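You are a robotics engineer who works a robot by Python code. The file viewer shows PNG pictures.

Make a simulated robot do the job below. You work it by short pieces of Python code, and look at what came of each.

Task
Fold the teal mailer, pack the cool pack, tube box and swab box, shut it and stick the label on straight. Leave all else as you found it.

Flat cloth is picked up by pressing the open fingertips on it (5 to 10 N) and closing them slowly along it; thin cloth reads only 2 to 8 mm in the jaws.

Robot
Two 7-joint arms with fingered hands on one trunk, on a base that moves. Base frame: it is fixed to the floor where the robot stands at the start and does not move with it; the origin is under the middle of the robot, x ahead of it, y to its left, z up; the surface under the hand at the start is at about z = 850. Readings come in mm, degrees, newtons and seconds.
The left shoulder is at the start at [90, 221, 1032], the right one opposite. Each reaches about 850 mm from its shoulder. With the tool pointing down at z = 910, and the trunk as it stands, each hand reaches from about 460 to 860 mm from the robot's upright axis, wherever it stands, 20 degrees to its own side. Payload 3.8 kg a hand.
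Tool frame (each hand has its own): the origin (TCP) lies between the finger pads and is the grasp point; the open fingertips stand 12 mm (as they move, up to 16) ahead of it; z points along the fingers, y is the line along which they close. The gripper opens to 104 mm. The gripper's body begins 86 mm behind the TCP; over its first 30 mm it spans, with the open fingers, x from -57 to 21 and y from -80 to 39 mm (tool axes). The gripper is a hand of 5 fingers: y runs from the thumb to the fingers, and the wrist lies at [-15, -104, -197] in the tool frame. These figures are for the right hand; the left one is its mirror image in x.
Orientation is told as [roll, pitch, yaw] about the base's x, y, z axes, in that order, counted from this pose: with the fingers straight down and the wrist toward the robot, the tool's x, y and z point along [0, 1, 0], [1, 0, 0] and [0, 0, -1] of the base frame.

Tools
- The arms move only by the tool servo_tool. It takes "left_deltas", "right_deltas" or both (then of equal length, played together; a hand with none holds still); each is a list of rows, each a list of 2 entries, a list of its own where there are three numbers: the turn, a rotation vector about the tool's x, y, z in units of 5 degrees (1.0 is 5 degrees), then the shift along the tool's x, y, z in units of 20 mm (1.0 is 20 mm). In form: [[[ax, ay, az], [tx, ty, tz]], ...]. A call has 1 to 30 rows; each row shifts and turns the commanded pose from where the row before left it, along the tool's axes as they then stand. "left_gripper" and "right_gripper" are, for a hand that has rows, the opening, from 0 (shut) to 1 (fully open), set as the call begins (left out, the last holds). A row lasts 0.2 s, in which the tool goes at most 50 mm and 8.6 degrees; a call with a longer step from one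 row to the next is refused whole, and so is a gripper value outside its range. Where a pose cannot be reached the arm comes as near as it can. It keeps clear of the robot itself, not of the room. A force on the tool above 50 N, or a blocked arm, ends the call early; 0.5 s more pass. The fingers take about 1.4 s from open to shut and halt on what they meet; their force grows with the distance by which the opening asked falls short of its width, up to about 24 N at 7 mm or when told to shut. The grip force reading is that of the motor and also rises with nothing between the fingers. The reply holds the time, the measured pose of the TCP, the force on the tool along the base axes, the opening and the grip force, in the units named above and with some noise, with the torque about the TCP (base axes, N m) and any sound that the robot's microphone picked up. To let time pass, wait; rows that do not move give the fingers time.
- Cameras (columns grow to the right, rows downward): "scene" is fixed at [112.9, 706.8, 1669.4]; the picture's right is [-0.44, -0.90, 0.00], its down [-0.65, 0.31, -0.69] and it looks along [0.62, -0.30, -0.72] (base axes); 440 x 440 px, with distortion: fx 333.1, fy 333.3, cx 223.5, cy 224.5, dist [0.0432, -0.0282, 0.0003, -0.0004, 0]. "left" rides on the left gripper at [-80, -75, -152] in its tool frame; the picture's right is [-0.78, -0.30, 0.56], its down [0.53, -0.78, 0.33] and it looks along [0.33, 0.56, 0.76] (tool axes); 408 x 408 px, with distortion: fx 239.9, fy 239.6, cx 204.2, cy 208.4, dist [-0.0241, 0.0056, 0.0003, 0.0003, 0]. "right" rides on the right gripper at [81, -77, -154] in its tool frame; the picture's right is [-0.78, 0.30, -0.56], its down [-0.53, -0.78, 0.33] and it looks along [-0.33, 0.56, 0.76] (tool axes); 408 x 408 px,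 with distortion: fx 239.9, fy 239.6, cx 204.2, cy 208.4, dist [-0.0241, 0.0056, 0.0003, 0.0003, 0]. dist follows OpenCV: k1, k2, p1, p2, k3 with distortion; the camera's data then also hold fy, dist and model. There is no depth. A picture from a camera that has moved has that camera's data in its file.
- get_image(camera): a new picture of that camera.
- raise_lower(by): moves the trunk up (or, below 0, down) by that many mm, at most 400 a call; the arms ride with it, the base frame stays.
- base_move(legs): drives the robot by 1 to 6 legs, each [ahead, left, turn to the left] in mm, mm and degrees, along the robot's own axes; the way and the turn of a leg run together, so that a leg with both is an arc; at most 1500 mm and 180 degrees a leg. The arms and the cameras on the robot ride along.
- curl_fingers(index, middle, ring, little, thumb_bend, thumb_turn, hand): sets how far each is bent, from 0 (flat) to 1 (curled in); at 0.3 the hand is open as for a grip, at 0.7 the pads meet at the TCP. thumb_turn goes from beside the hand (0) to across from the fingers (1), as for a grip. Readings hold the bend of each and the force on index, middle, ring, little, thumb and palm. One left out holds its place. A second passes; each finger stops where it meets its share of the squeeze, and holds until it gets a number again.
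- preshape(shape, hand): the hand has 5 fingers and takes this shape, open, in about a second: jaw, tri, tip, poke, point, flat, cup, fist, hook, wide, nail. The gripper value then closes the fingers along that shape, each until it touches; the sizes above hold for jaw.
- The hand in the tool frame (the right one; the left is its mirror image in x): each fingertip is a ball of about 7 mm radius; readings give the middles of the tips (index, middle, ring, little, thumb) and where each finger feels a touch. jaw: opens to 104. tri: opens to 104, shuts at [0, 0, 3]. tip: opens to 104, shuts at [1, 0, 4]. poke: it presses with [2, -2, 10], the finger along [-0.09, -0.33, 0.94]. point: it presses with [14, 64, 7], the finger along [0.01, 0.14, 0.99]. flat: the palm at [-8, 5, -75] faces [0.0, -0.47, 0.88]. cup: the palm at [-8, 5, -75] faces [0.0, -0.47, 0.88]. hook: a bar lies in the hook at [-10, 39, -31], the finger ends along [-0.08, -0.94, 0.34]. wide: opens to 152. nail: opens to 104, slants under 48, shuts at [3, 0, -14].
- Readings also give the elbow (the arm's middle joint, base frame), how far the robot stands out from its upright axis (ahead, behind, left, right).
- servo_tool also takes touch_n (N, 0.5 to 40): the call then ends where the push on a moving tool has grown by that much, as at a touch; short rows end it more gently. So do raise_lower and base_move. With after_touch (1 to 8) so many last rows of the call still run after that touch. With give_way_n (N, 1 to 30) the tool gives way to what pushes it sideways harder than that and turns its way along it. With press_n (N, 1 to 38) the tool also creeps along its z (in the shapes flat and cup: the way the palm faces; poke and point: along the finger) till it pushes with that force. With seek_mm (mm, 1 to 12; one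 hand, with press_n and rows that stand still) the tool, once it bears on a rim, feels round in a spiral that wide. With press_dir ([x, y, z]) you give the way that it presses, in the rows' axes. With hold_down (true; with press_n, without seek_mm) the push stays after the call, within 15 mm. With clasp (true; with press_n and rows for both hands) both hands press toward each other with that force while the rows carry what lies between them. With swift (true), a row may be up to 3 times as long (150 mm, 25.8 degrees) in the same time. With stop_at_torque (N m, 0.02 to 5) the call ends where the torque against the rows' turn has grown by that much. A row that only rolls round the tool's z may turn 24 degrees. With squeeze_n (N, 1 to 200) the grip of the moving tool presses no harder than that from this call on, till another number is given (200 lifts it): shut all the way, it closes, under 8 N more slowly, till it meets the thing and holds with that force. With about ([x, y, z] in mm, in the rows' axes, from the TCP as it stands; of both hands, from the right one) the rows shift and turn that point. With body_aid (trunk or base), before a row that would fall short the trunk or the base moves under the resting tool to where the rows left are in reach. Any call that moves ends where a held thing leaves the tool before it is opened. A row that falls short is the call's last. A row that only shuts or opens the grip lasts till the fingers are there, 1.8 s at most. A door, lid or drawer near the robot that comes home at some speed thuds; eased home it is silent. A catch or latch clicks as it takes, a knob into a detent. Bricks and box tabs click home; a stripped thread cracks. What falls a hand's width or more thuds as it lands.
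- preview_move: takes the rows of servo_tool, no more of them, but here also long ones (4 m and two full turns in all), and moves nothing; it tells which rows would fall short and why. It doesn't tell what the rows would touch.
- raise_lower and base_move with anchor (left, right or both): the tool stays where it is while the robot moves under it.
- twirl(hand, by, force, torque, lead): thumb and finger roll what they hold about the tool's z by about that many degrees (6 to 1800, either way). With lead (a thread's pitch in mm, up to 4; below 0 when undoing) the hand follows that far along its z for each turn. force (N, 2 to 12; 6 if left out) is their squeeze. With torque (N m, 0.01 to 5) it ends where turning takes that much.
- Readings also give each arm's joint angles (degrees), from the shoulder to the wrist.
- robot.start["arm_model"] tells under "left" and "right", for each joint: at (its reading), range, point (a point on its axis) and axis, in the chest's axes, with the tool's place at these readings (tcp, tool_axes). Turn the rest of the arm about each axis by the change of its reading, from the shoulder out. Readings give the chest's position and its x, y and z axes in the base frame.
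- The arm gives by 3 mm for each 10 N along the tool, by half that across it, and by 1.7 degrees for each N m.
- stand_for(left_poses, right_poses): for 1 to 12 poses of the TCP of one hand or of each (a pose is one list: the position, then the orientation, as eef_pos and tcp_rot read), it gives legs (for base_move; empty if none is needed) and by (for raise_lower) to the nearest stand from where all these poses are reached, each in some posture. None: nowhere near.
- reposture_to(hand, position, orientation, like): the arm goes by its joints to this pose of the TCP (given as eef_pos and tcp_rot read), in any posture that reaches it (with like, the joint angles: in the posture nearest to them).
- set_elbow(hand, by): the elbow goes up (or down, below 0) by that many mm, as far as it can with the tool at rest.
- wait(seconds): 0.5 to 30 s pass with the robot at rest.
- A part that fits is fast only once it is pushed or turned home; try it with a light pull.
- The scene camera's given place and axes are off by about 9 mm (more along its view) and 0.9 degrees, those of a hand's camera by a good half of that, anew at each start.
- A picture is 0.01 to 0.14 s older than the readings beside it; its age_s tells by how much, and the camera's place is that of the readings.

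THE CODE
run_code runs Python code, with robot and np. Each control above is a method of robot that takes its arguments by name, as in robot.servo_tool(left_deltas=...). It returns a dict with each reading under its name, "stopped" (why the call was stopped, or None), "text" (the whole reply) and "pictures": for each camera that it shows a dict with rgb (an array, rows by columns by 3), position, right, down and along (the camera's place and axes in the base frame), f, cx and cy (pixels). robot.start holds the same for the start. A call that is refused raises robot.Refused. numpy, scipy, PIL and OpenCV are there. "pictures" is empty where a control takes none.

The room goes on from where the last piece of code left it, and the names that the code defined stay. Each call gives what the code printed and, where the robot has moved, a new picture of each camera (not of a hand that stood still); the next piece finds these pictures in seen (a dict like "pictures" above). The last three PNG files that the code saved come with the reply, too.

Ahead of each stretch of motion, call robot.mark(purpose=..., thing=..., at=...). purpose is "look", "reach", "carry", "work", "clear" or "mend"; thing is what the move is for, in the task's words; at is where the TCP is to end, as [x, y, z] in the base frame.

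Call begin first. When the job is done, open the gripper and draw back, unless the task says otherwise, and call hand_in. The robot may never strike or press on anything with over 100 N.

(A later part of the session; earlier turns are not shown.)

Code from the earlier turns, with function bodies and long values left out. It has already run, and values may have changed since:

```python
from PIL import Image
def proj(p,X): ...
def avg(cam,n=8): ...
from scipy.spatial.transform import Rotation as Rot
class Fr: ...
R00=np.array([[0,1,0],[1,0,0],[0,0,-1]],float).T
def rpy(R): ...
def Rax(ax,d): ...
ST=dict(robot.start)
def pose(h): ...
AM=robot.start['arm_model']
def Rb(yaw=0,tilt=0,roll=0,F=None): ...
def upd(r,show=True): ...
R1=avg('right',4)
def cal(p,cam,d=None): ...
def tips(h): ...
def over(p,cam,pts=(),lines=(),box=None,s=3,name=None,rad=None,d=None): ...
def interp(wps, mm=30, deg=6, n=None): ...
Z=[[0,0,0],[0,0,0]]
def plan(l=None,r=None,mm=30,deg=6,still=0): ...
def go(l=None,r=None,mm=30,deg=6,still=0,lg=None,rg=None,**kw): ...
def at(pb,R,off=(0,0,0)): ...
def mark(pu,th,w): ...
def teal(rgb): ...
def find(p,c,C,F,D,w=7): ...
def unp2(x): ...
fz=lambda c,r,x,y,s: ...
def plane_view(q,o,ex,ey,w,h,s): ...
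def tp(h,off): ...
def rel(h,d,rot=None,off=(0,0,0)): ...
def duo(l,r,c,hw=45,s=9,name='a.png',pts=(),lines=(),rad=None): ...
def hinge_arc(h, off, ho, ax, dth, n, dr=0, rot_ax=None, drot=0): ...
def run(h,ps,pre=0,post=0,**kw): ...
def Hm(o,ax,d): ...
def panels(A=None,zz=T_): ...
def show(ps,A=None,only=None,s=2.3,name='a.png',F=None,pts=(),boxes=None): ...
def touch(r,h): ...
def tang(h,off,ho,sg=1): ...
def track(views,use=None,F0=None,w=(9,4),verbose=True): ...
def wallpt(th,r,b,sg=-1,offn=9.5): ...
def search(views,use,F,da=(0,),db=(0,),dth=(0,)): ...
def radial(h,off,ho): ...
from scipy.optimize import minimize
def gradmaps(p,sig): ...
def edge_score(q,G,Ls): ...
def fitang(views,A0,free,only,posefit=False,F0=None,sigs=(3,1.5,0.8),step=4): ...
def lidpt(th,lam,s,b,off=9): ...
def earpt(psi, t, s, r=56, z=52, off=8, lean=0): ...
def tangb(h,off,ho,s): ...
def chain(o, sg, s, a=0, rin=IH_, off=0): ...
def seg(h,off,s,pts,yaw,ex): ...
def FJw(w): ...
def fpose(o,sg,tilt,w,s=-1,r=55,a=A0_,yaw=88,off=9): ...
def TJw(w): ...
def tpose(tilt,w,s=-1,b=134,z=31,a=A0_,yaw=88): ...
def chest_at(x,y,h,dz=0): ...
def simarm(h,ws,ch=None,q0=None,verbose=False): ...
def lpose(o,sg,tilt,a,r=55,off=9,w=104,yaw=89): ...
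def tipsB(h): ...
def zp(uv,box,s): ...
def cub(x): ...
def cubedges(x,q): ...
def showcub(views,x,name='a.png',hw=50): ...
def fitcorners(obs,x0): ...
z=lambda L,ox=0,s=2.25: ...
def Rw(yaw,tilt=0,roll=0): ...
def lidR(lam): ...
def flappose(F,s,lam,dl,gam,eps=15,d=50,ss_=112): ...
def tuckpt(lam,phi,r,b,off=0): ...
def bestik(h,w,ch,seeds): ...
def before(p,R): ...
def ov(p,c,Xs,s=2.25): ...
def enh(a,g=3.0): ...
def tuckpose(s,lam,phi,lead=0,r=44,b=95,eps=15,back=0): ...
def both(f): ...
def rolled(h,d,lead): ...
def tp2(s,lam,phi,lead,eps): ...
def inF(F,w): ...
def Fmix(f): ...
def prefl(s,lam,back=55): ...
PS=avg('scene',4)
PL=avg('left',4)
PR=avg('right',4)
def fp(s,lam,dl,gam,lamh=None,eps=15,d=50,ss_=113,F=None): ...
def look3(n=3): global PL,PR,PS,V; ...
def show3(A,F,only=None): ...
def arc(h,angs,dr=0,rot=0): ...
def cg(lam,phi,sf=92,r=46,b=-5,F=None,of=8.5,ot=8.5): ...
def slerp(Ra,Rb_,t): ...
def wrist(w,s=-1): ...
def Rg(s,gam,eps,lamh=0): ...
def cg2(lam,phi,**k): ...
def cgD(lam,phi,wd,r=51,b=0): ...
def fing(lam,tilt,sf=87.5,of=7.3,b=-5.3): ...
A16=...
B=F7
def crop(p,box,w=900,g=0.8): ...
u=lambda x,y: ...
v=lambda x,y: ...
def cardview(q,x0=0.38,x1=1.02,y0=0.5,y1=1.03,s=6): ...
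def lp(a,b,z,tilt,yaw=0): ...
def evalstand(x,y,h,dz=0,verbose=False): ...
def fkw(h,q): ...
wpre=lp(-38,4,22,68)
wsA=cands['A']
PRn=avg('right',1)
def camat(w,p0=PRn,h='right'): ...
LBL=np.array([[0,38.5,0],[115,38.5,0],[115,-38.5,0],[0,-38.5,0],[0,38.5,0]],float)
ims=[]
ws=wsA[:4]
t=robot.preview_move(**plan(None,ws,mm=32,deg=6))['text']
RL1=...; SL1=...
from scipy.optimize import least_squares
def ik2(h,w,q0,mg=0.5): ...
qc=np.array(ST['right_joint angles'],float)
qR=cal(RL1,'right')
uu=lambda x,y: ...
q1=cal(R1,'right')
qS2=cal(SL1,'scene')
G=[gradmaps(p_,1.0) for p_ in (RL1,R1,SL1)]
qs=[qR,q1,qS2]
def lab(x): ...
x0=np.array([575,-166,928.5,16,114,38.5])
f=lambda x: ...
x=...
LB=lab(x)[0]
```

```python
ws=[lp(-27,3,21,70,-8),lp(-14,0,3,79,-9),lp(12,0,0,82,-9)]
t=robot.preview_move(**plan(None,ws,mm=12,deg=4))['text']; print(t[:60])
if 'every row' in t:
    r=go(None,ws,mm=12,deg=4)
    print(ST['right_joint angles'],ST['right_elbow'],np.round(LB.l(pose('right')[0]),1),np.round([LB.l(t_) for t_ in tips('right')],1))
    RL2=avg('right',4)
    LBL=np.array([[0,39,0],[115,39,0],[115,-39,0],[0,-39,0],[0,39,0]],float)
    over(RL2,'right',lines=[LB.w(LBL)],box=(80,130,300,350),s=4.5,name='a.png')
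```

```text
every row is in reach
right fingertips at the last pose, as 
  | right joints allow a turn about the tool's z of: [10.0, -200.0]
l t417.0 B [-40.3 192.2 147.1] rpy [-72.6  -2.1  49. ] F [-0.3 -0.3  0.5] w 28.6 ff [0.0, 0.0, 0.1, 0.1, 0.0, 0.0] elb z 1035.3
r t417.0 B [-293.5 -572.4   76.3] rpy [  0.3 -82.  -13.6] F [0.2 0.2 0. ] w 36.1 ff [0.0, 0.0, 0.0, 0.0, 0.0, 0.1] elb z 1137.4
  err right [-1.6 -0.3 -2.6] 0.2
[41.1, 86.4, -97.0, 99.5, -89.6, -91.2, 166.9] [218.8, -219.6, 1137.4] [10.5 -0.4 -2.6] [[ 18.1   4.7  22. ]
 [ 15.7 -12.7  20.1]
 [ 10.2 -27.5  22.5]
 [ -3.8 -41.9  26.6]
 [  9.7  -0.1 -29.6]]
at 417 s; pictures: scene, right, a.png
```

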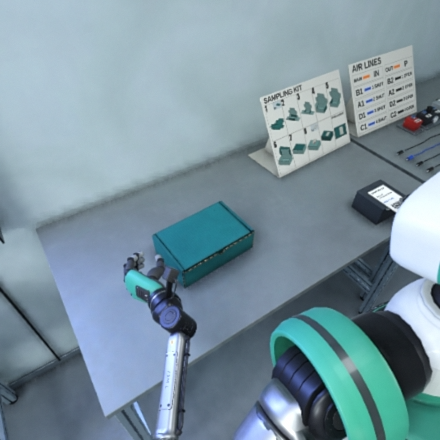

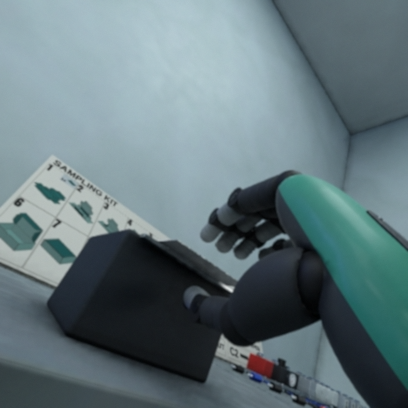

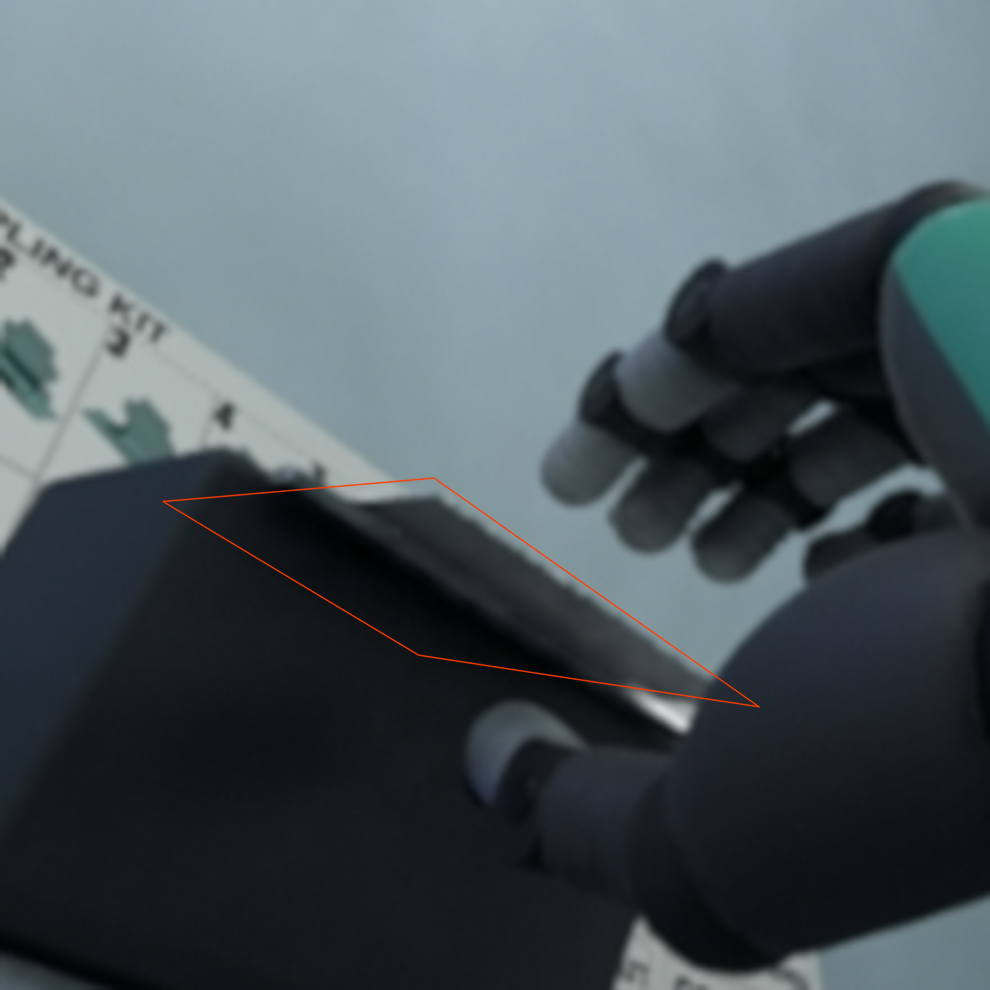

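```python
r=upd(robot.servo_tool(right_deltas=[[[0,0,0],[0,0.02,3/20]],Z,Z],right_gripper=0,squeeze_n=10))
if max(ST['right_finger forces'])<3: r=upd(robot.servo_tool(right_deltas=[Z],right_gripper=0,squeeze_n=10))
print(np.round(LB.l(pose('right')[0]),1),np.round([LB.l(t_) for t_ in tips('right')],1),touch(r,'right'),ST['right_bend'])
RL3=avg('right',4); SL3=avg('scene',5)
Image.fromarray(np.hstack([over(RL3,'right',lines=[LB.w(LBL)],box=(80,130,300,350),s=900/220),over(SL3,'scene',lines=[LB.w(LBL)],box=(330,150,430,250),s=9)[:900]])).save('a.png')
```

```text
| left_mean force: [0.26, -0.05, -0.08]
  | right_mean force: [-0.05, 0.4, 0.01]
  | right joints allow a turn about the tool's z of: [10.0, -200.0]
l t418.1 B [-40.1 192.2 146.9] rpy [-72.6  -2.1  49. ] F [ 0.4 -0.6 -0.3] w 28.6 ff [0.0, 0.0, 0.0, 0.0, 0.0, 0.1] elb z 1035.3
r t418.1 B [-290.2 -572.3   74.9] rpy [  0.4 -81.9 -13.8] F [-0.4  0.2 -0.2] w 15.2 ff [0.0, 0.0, 0.0, 0.0, 0.0, 0.1] elb z 1138.5
  | left_mean force: [0.03, -0.34, 0.02]
  | right_mean force: [0.04, -0.21, 1.36]
  | right joints allow a turn about the tool's z of: [10.0, -200.0]
l t418.9 B [-40.3 192.4 146.7] rpy [-72.6  -2.1  49. ] F [ 0.6 -0.1  0.6] w 28.6 ff [0.0, 0.0, 0.0, 0.0, 0.0, 0.0] elb z 1035.3
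r t418.9 B [-292.  -572.    77.7] rpy [  0.  -82.  -13.4] F [0.  1.1 2. ] w 0.0 ff [0.6, 0.3, 1.2, 0.0, 0.2, 0.1] elb z 1138.5
[11.9  0.1 -1.2] [[ 18.    5.    4.1]
 [ 14.7 -11.9   4.2]
 [  8.9 -26.5   3.4]
 [ -5.6 -39.9   6.9]
 [ 14.6  -0.  -11. ]] ['right_touch: [[5.3, -0.2, 5.1], -, [-27.4, -0.9, 1.3], -, -]'] [0.7, 0.7, 0.71, 0.71, 0.7, 1.0]
at 419 s; pictures: scene, right, a.png
```

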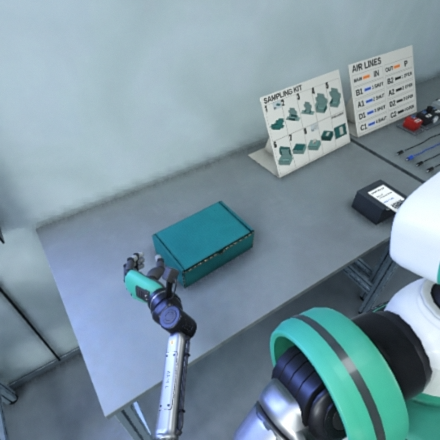

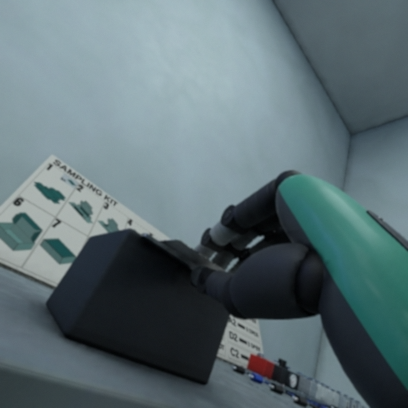

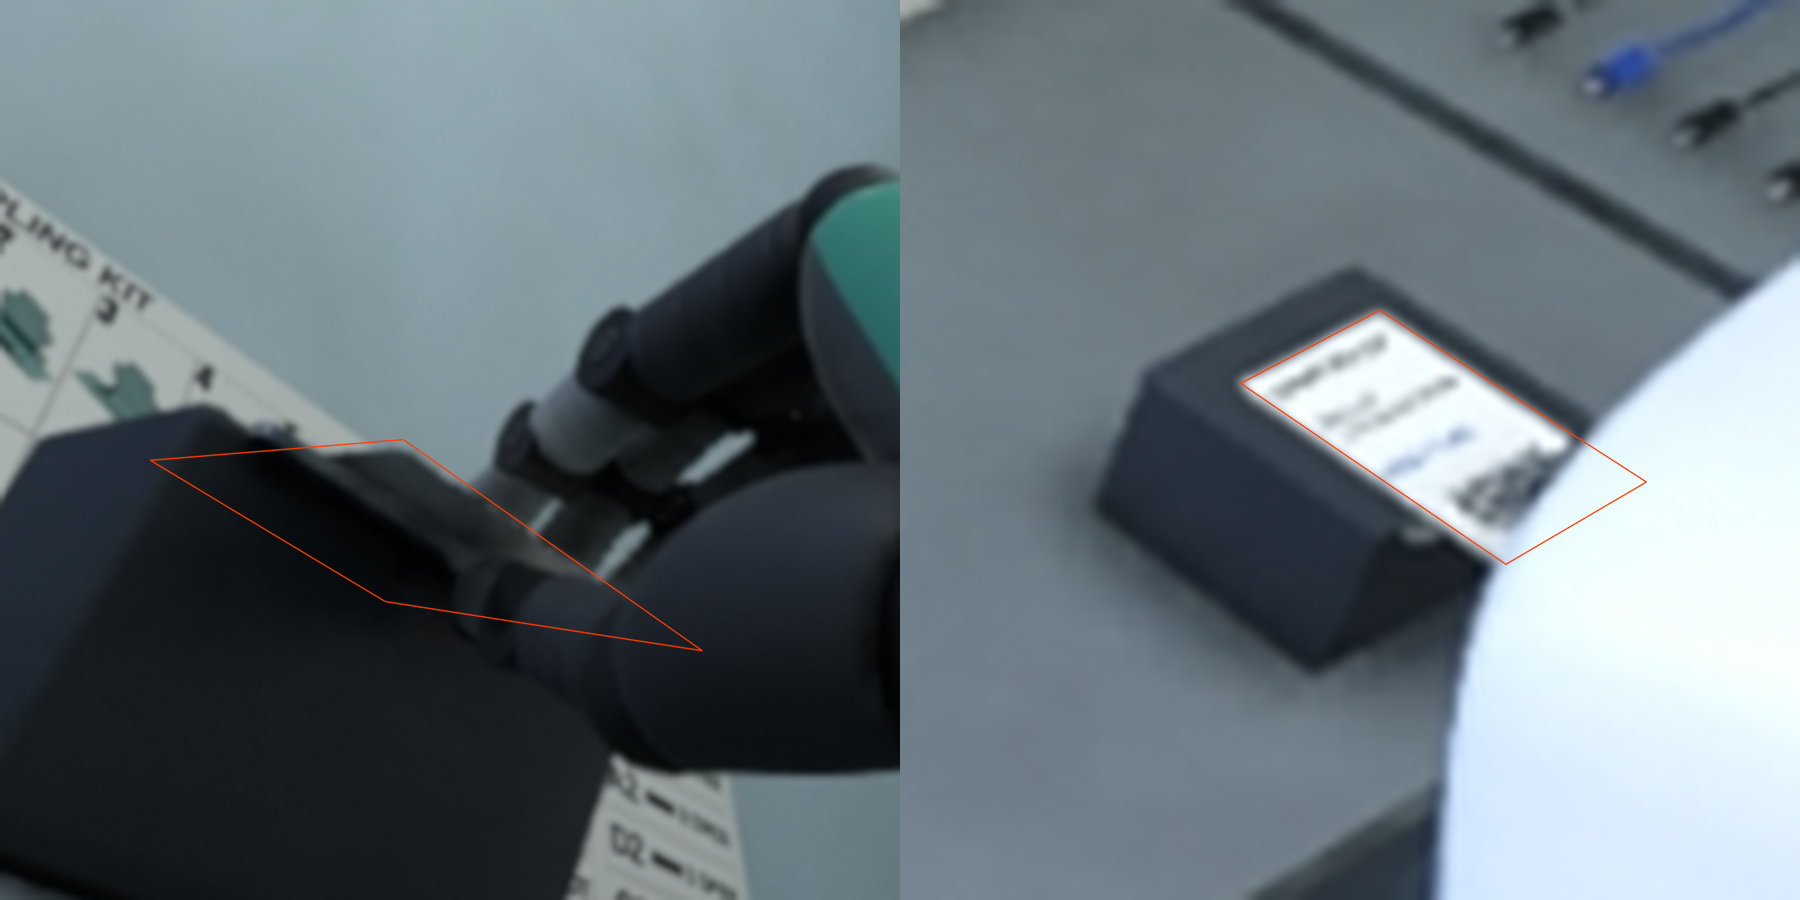

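```python
r=upd(robot.servo_tool(right_deltas=[Z]*2))
print(np.round(LB.l(pose('right')[0]),1),np.round([LB.l(t_) for t_ in tips('right')],1),touch(r,'right'),ST['right_bend'],ST['right_gripper_force'])
```

```text
| left_mean force: [-0.08, 0.12, -0.2]
  | right_mean force: [0.23, 0.2, 1.54]
  | right joints allow a turn about the tool's z of: [10.0, -200.0]
l t419.6 B [-40.1 192.5 146.6] rpy [-72.6  -2.1  49. ] F [-0.4  1.2 -0.3] w 28.6 ff [0.1, 0.0, 0.1, 0.0, 0.0, 0.1] elb z 1035.3
r t419.6 B [-291.7 -572.    77.3] rpy [ -0.6 -82.  -12.8] F [1.2 0.3 1.3] w 0.0 ff [4.2, 3.0, 2.3, 0.0, 7.9, 0.0] elb z 1138.5
[12.3  0.2 -1.6] [[ 17.4   5.3   2.5]
 [ 15.4 -10.2   4. ]
 [ 10.  -28.1   3.1]
 [ -5.5 -41.    2.1]
 [ 14.2  -0.1  -8.3]] ['right_touch: [[5.8, -0.4, 4.1], [-10.8, 0.0, 4.7], [-28.1, -1.0, 0.4], -, [-0.1, -0.7, 1.8]]'] [0.7, 0.7, 0.71, 0.72, 0.71, 1.0] 9.8
at 420 s; pictures: scene
```

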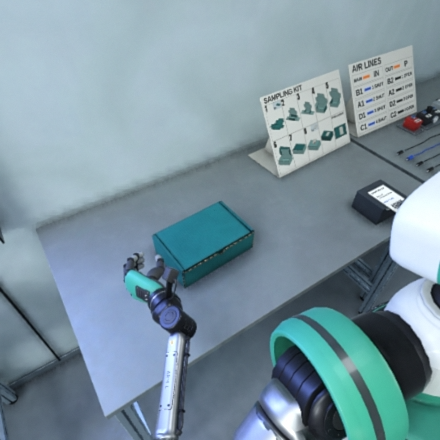

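```python
p,R=pose('right'); GRIP0=(p.copy(),R.copy())
w=[(p+LB.R@[-7,0,12],R),(p+LB.R@[-9,0,26],R)]
mark('work','label',w[-1])
r=go(None,w,mm=4.5,deg=4,touch_n=10)
print(np.round(LB.l(pose('right')[0]),1),touch(r,'right'),ST['right_moment'])
RL4=avg('right',4); SL4=avg('scene',5)
Image.fromarray(np.hstack([over(RL4,'right',lines=[LB.w(LBL)],box=(60,130,300,370),s=900/240),over(SL4,'scene',lines=[LB.w(LBL)],box=(330,150,430,250),s=9)[:900]])).save('a.png')
```

```text
| right joints allow a turn about the tool's z of: [10.0, -200.0]
l t421.5 B [-40.3 192.4 146.7] rpy [-72.6  -2.1  49. ] F [-0.6  0.4 -1.2] w 28.6 ff [0.0, 0.1, 0.0, 0.0, 0.1, 0.1] elb z 1035.3
r t421.5 B [-299.7 -569.3  101.7] rpy [  0.3 -82.  -13.6] F [-0.5  0.7  0.1] w 0.0 ff [5.4, 2.0, 0.7, 0.1, 8.2, 0.0] elb z 1161.1
  err right [ 1.   2.  -1.6] 0.2
[ 4.1  2.2 22.8] ['right_touch: [[7.0, 0.2, 4.0], [-9.9, 0.0, 3.5], [-26.9, -3.3, 0.3], -, [-0.4, -0.2, 2.6]]'] [-0.03, -0.03, 0.01]
at 422 s; pictures: scene, right, a.png
```

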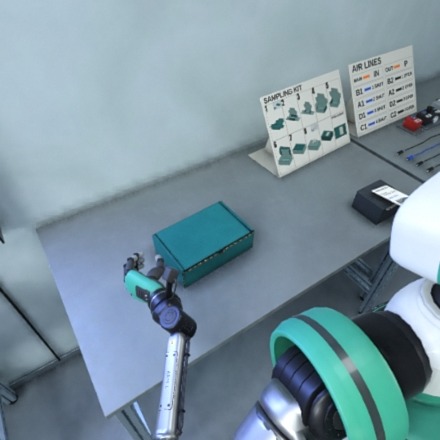

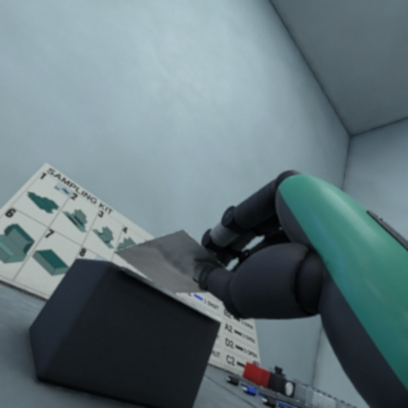

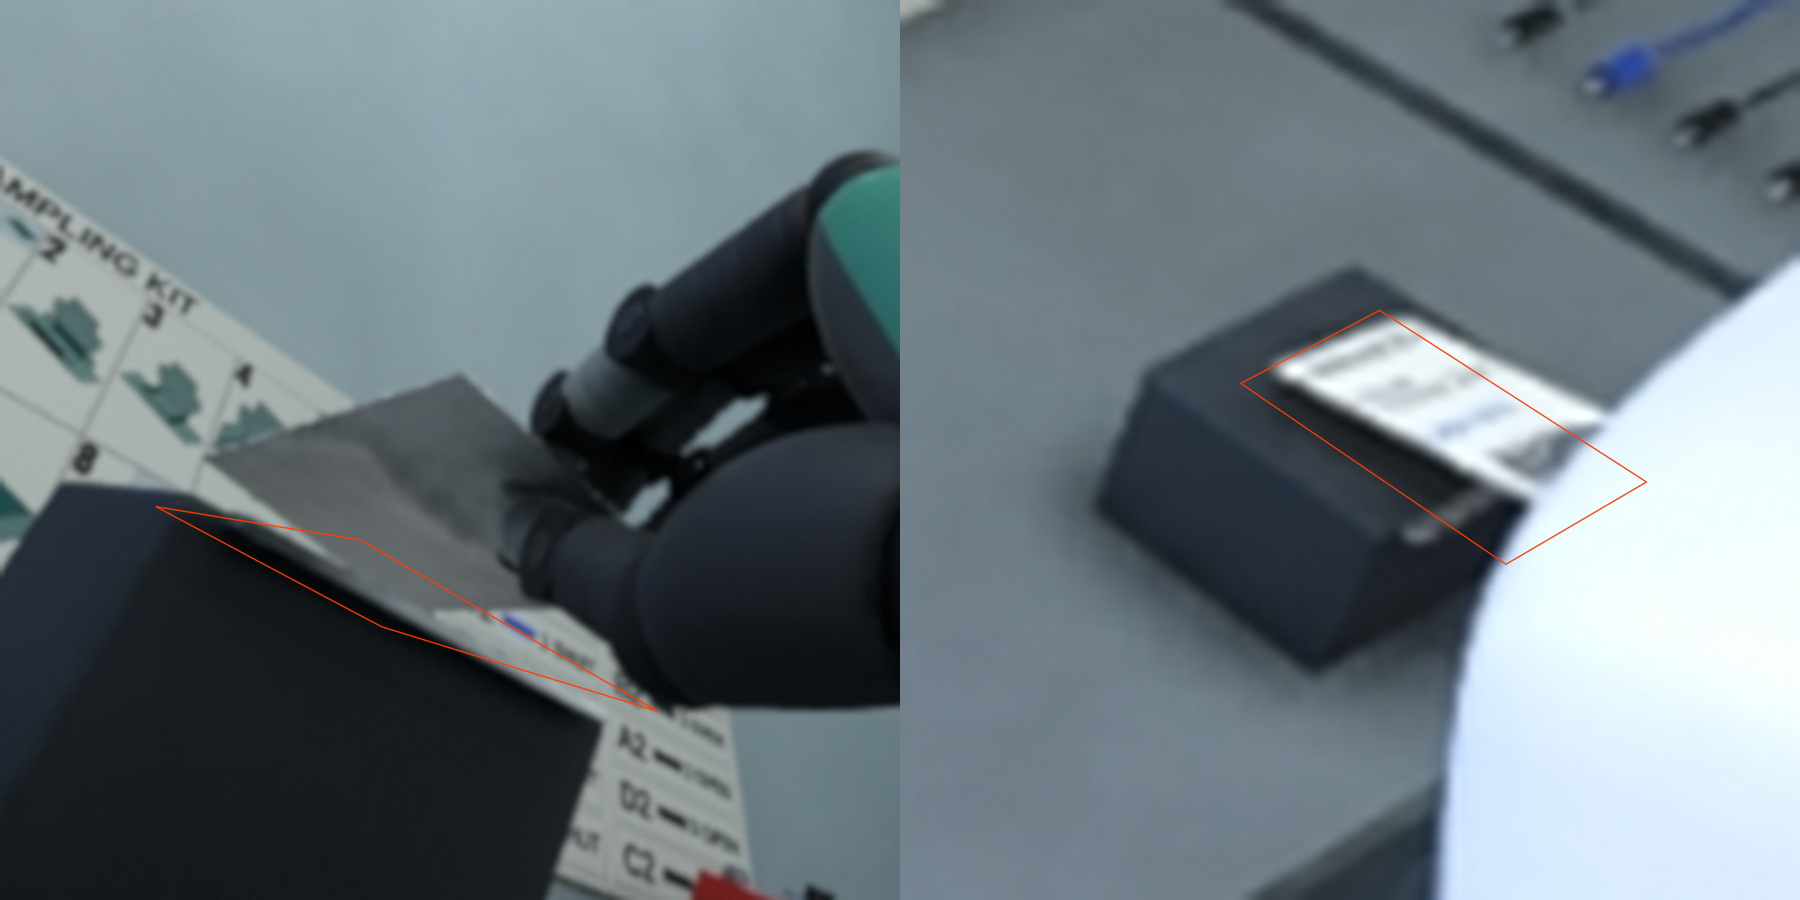

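```python
LLEN,LHW=115,38.5
LC=np.array([[0,LHW,0],[LLEN,LHW,0],[LLEN,-LHW,0],[0,-LHW,0],[0,LHW,0]],float)
p,R=pose('right')
# label pose in the tool frame: origin t (middle of held edge), axes M (along, left, up)
t0=GRIP0[1].T@(LB.w([0,0,-2.5])-GRIP0[0]); M0=GRIP0[1].T@LB.R
def labw(t,M,w=None):
    p,R=w or pose('right'); return (LC@M.T+t)@R.T+p
qR=cal(RL4,'right'); qS=cal(SL4,'scene')
uu=lambda x,y:np.array([60+(x+.5)/3.75-.5,130+(y+.5)/3.75-.5]); vv=lambda x,y:np.array([330+(x-900+.5)/9-.5,150+(y+.5)/9-.5])
obs=[(qR,0,uu(459,375)),(qR,1,uu(205,458)),(qR,2,uu(436,612)),(qS,1,vv(1268,370)),(qS,2,vv(1408,312))]
def mkl(x): return t0+x[:3],Rot.from_rotvec(np.radians(x[3:])).as_matrix()@M0
def res(x):
    t,M=mkl(x); W=labw(t,M); n=M[:,2]
    return np.r_[np.concatenate([proj(q,W[i])-u_ for q,i,u_ in obs]),x[:3]/6,((np.array([0,0,3])-t)@n)/1.0]
s=least_squares(res,np.zeros(6)); tL,ML=mkl(s.x); print(np.round(s.x,1),np.round(res(s.x),1)); print(np.round(tL,1),np.round(ML,3))
print(np.round([LB.l(c) for c in labw(tL,ML)],1))
Image.fromarray(np.hstack([over(RL4,'right',lines=[labw(tL,ML)],box=(60,130,300,370),s=900/240),over(SL4,'scene',lines=[labw(tL,ML)],box=(330,150,430,250),s=9)[:900]])).save('a.png')
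```

```text
[ 1.2  2.8 -6.7  7.5 -2.8  4.1] [-0.4  0.1  1.3  0.9 -2.6 -0.8  2.  -0.1  2.2  0.5  0.2  0.5 -1.1 -0.4]
[ -0.9   0.1 -18.5] [[ 0.101  0.993 -0.069]
 [ 0.017  0.068  0.998]
 [ 0.995 -0.102 -0.01 ]]
[[-11.8  42.4  28.7]
 [102.2  36.6  14.7]
 [ 97.5 -40.    8.4]
 [-16.5 -34.2  22.4]
 [-11.8  42.4  28.7]]
at 422 s; pictures: a.png
```

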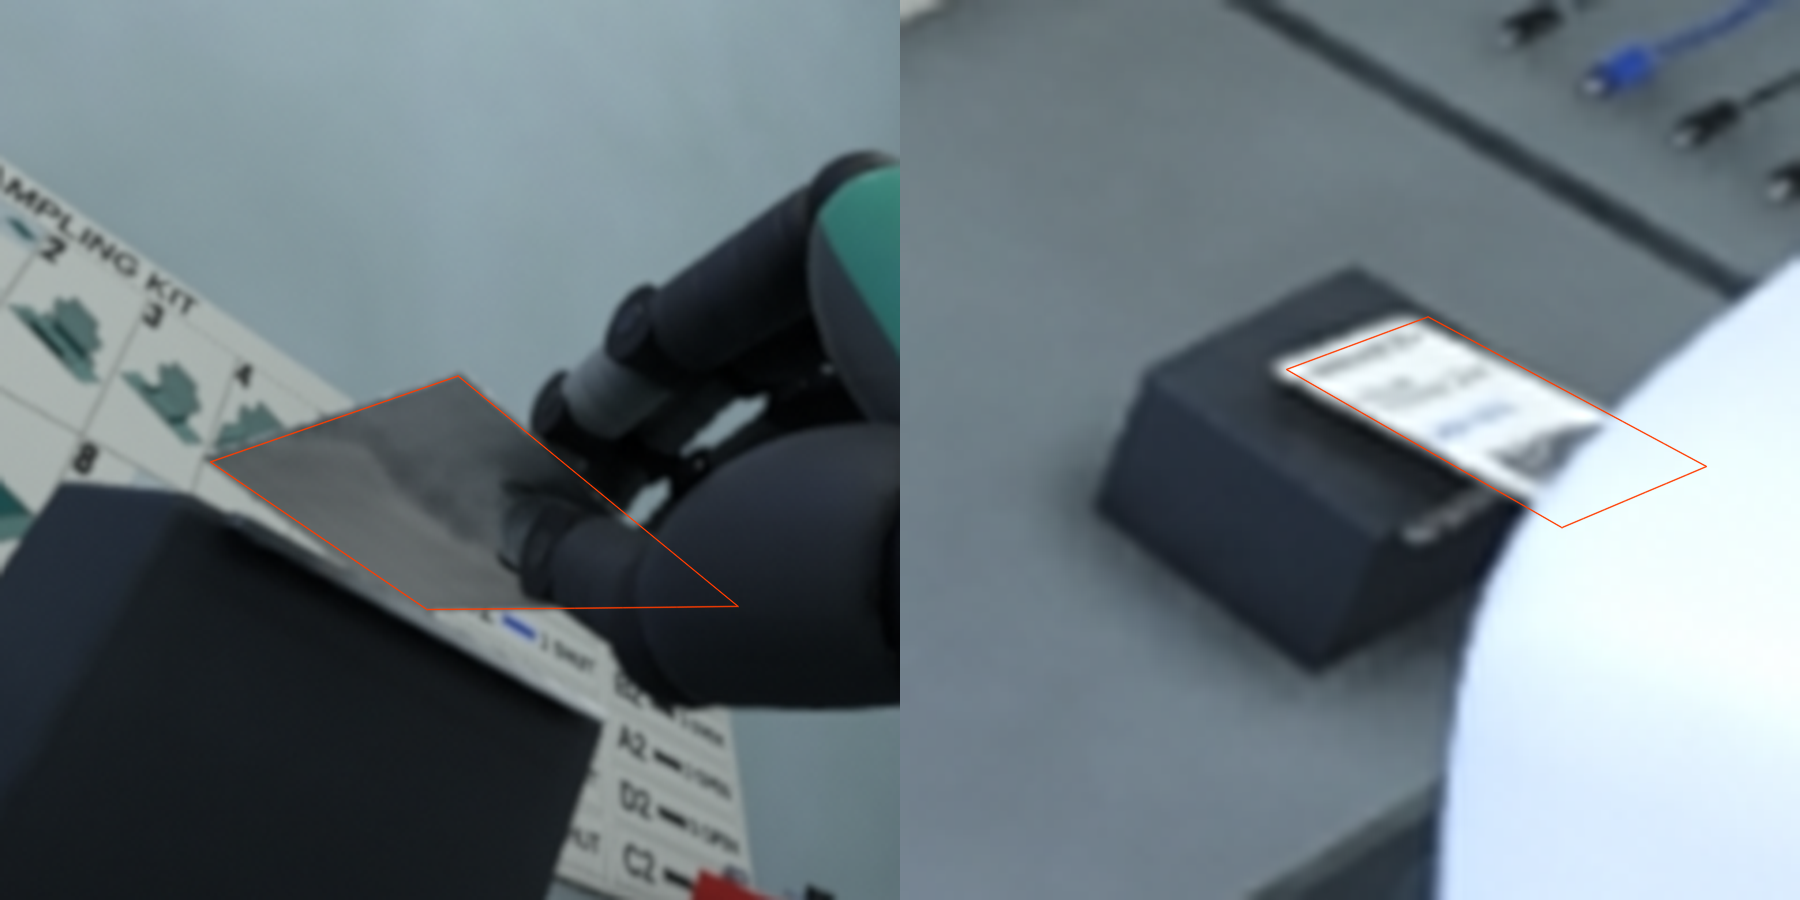

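```python
def labpose(a_far,b,z_far,th,yaw=0,F=None,t=None,M=None):
    F=F or B; t=tL if t is None else t; M=ML if M is None else M
    Lw=F.R@Rax('z',yaw)@Rax('y',th); R=Lw@M.T
    return (F.w([a_far,b,z_far])-R@(t+M@[LLEN,0,0]),R)
def Rpin(rho,yaw=-81.6,tl=0): return B.R@Rax('y',-rho)@Rax('z',yaw)@Rax('y',-tl)@R00
hov=labpose(57.5,-20,78.3+14,24); print(np.round(B.l(hov[0]),1),np.round(rpy(B.R.T@hov[1]),1))
p,R=pose('right')
wr=[(p+np.array([8,18,45]),Rw(-1,70)),(np.array([640,-50,1050.]),Rw(0,54)),(np.array([690,130,1065.]),Rw(3,46)),at([-42,-130,182],Rb(-5,54)),(hov[0]+B.R@[-3,-25,14],slerp(Rb(-5,54),hov[1],0.75)),hov]
wl=[at([-22,190,160],Rg(1,30,32)),at([10,150,170],slerp(Rg(1,30,32),Rpin(16),0.55)),at([46,55,135],Rpin(16,tl=8))]
for w in wl: print(np.round(rpy(B.R.T@w[1])))
print(np.degrees(Rot.from_matrix(pose('left')[1].T@Rpin(16)).magnitude()))
fin=[at([50,-20,110],Rpin(16)),at([50,-20,90],Rpin(16))]
print(robot.preview_move(**plan(None,wr+[labpose(57.5,-20,78.3,24)],mm=35,deg=7))['text'][:400])
print(robot.preview_move(**plan(wl+fin,None,mm=30,deg=7))['text'][:400])
print(simarm('left',interp([pose('left')]+wl+fin,mm=40,deg=12),verbose=True))
```

```text
[-30.8 -21.  131.2] [-14.1 -64.7   9.2]
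[-58.   0.  30.]
[-17. -21. -32.]
[ 16. -10. -84.]
142.4501979375715
every row is in reach
right fingertips at the last pose, as now bent (base frame): [[727.0, 433.0, 971.0], [729.0, 417.0, 972.0], [728.0, 400.0, 974.0], [719.0, 383.0, 980.0], [722.0, 425.0, 963.0]]
every row is in reach
left fingertips at the last pose, as now bent (base frame): [[805.0, 424.0, 936.0], [821.0, 430.0, 940.0], [835.0, 435.0, 948.0], [846.0, 438.0, 965.0], [796.0, 466.0, 937.0]]
[-38.  68.  30. 129.   9. -32. 137.] 0.0 elb [-502.  452.  245.] wr [-231.  266.  219.]
[-53.  77.  48. 123.  37. -26. 115.] 0.1 elb [-480.  460.  292.] wr [-201.  289.  251.]
[-59.  81.  54. 119.  48. -20.  97.] 0.0 elb [-467.  459.  304.] wr [-185.  297.  256.]
[-64.  84.  60. 115.  67. -16.  70.] 0.2 elb [-454.  457.  314.] wr [-167.  303.  262.]
[-65.  87.  62. 111.  91. -16.  37.] 0.0 elb [-439.  453.  321.] wr [-148.  307.  270.]
[-64.  91.  62. 107. 110. -19.  11.] 0.0 elb [-422.  448.  327.] wr [-128.  307.  281.]
[-64.  95.  63. 103. 121. -24.  -9.] 0.0 elb [-404.  441.  335.] wr [-108.  304.  293.]
[-64.  99.  64.  99. 127. -29. -23.] 0.0 elb [-386.  432.  342.] wr [-88. 296. 304.]
[-65. 105.  64.  95. 133. -31. -37.] 0.0 elb [-362.  418.  350.] wr [-68. 276. 304.]
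[-65. 110.  62.  91. 138. -33. -50.] 0.0 elb [-339.  401.  358.] wr [-49. 253. 304.]
[-65. 117.  61.  87. 141. -35. -62.] 0.0 elb [-317.  381.  366.] wr [-31. 228. 306.]
[-65. 123.  59.  82. 143. -38. -72.] 0.0 elb [-297.  357.  374.] wr [-15. 201. 307.]
[-65. 129.  58.  80. 141. -37. -72.] 0.0 elb [-279.  331.  381.] wr [ -7. 161. 306.]
[-64. 137.  54.  78. 138. -34. -64.] 0.1 elb [-262.  297.  392.] wr [ -6. 110. 302.]
[-65. 142.  51.  76. 140. -31. -64.] 0.0 elb [-251.  273.  392.] wr [ -5.  85. 280.]
[(0, 15, 4), (0, 12, 1), (0, 7, 1), (0, 1, 1), (0, 1, 1), (0, 2, 1), (0, 2, 1), (0, 1, 1), (0, 1, 1), (0, 1, 1), (0, 1, 1), (0, 1, 1), (0, 1, 1), (0, 2, 1), (0, 1, 1)]
at 422 s; pictures: scene
```

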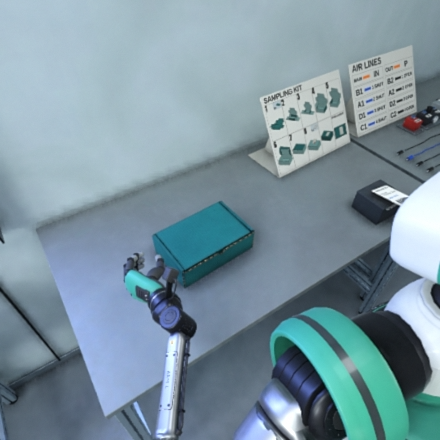

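```python
PLn=avg('left',1); Pn=panels(A16)
ims=[]
for w in [wl[-1],at([40,85,150],Rpin(16,tl=12)),fin[0]]:
    ims.append(over(camat(w,PLn,'left'),'left',lines=[labw(tL,ML,hov),B.w(Pn['lid'])],s=1.5))
Image.fromarray(np.hstack(ims)).save('a.png')
over(camat(hov,RL4,'right'),'right',lines=[labw(tL,ML,hov),B.w(Pn['lid']),B.w(Pn['front'])],s=2,name='b.png');
```

```text
at 422 s; pictures: a.png, b.png
```

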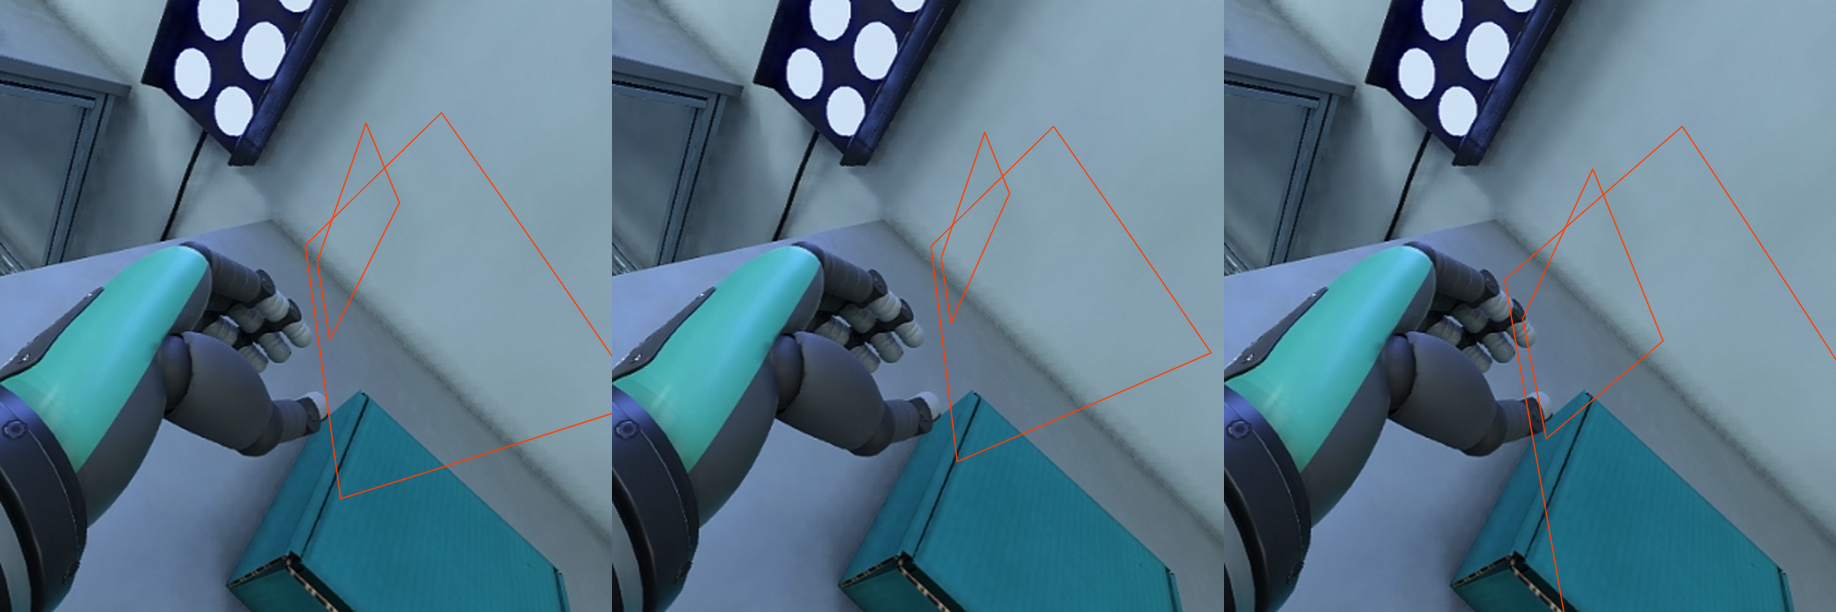

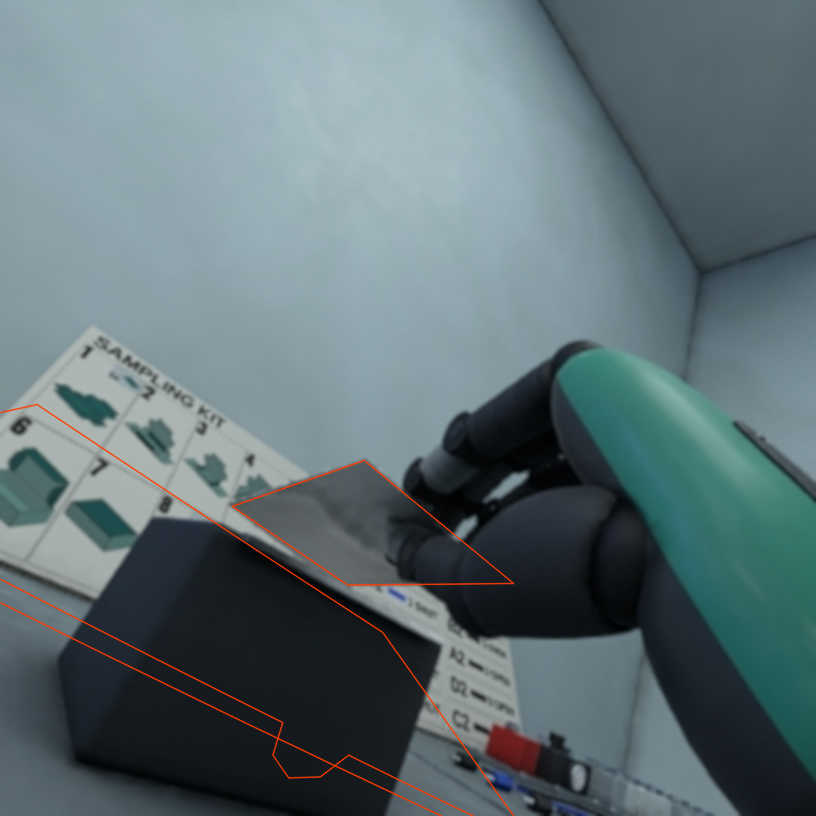

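```python
wl[-1]=at([48,35,143],Rpin(16,tl=5))
t=robot.preview_move(**plan(wl,wr,mm=30,deg=7))['text']; print(t[:300],len(plan(wl,wr,mm=30,deg=7)['left_deltas']))
if 'every row' in t:
    mark('carry','label',labpose(57.5,-20,78.3,24))
    r=go(wl,wr,mm=30,deg=7)
    print(ST['left_joint angles'],ST['right_joint angles'],touch(r,'right'))
    look3(5)
    Ls=[labw(tL,ML),B.w(Pn['lid']),B.w(Pn['ol']),B.w(Pn['or']),B.w(Pn['front'])]
    Image.fromarray(np.hstack([over(PL,'left',lines=Ls,s=2.3),over(PR,'right',lines=Ls,s=2.3)])).save('b.png')
    over(PS,'scene',lines=Ls,box=(140,170,280,310),s=6.5,name='a.png')
```

```text
every row is in reach
left fingertips at the last pose, as now bent (base frame): [[791.0, 477.0, 990.0], [807.0, 483.0, 995.0], [820.0, 488.0, 1002.0], [831.0, 493.0, 1019.0], [783.0, 519.0, 988.0]]
right fingertips at the last pose, as now bent (base frame): [[727.0, 433.0, 985.0], [729.0, 417.0,  23
  | left joints allow a turn about the tool's z of: [40.0, -30.0]
  | right joints allow a turn about the tool's z of: [60.0, -120.0]
l t426.8 B [ 49.4  34.8 142.8] rpy [ 16.   -7.1 -83.3] F [-1.2  0.4 -0.7] w 28.6 ff [0.0, 0.0, 0.0, 0.1, 0.0, 0.0] elb z 1232.3
r t426.8 B [-31.5 -22.5 134.1] rpy [-13.8 -64.6   8.9] F [0.3 0.  0.2] w 0.0 ff [5.3, 2.2, 0.5, 0.0, 8.0, 0.0] elb z 998.2
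  err left [ 1.4 -0.2 -0.2] 0.1
  err right [-0.6 -1.5  2.9] 0.2
[-64.8, 129.5, 60.4, 79.8, 137.0, -39.7, -68.2] [58.2, 7.6, -86.4, 90.1, -51.1, -72.1, 89.9] ['right_touch: [[6.9, 0.7, 2.7], [-9.9, -1.9, 1.8], [-25.6, -2.6, -0.6], -, [0.1, -0.6, 2.9]]']
at 427 s; pictures: scene, right, left, b.png, a.png
```

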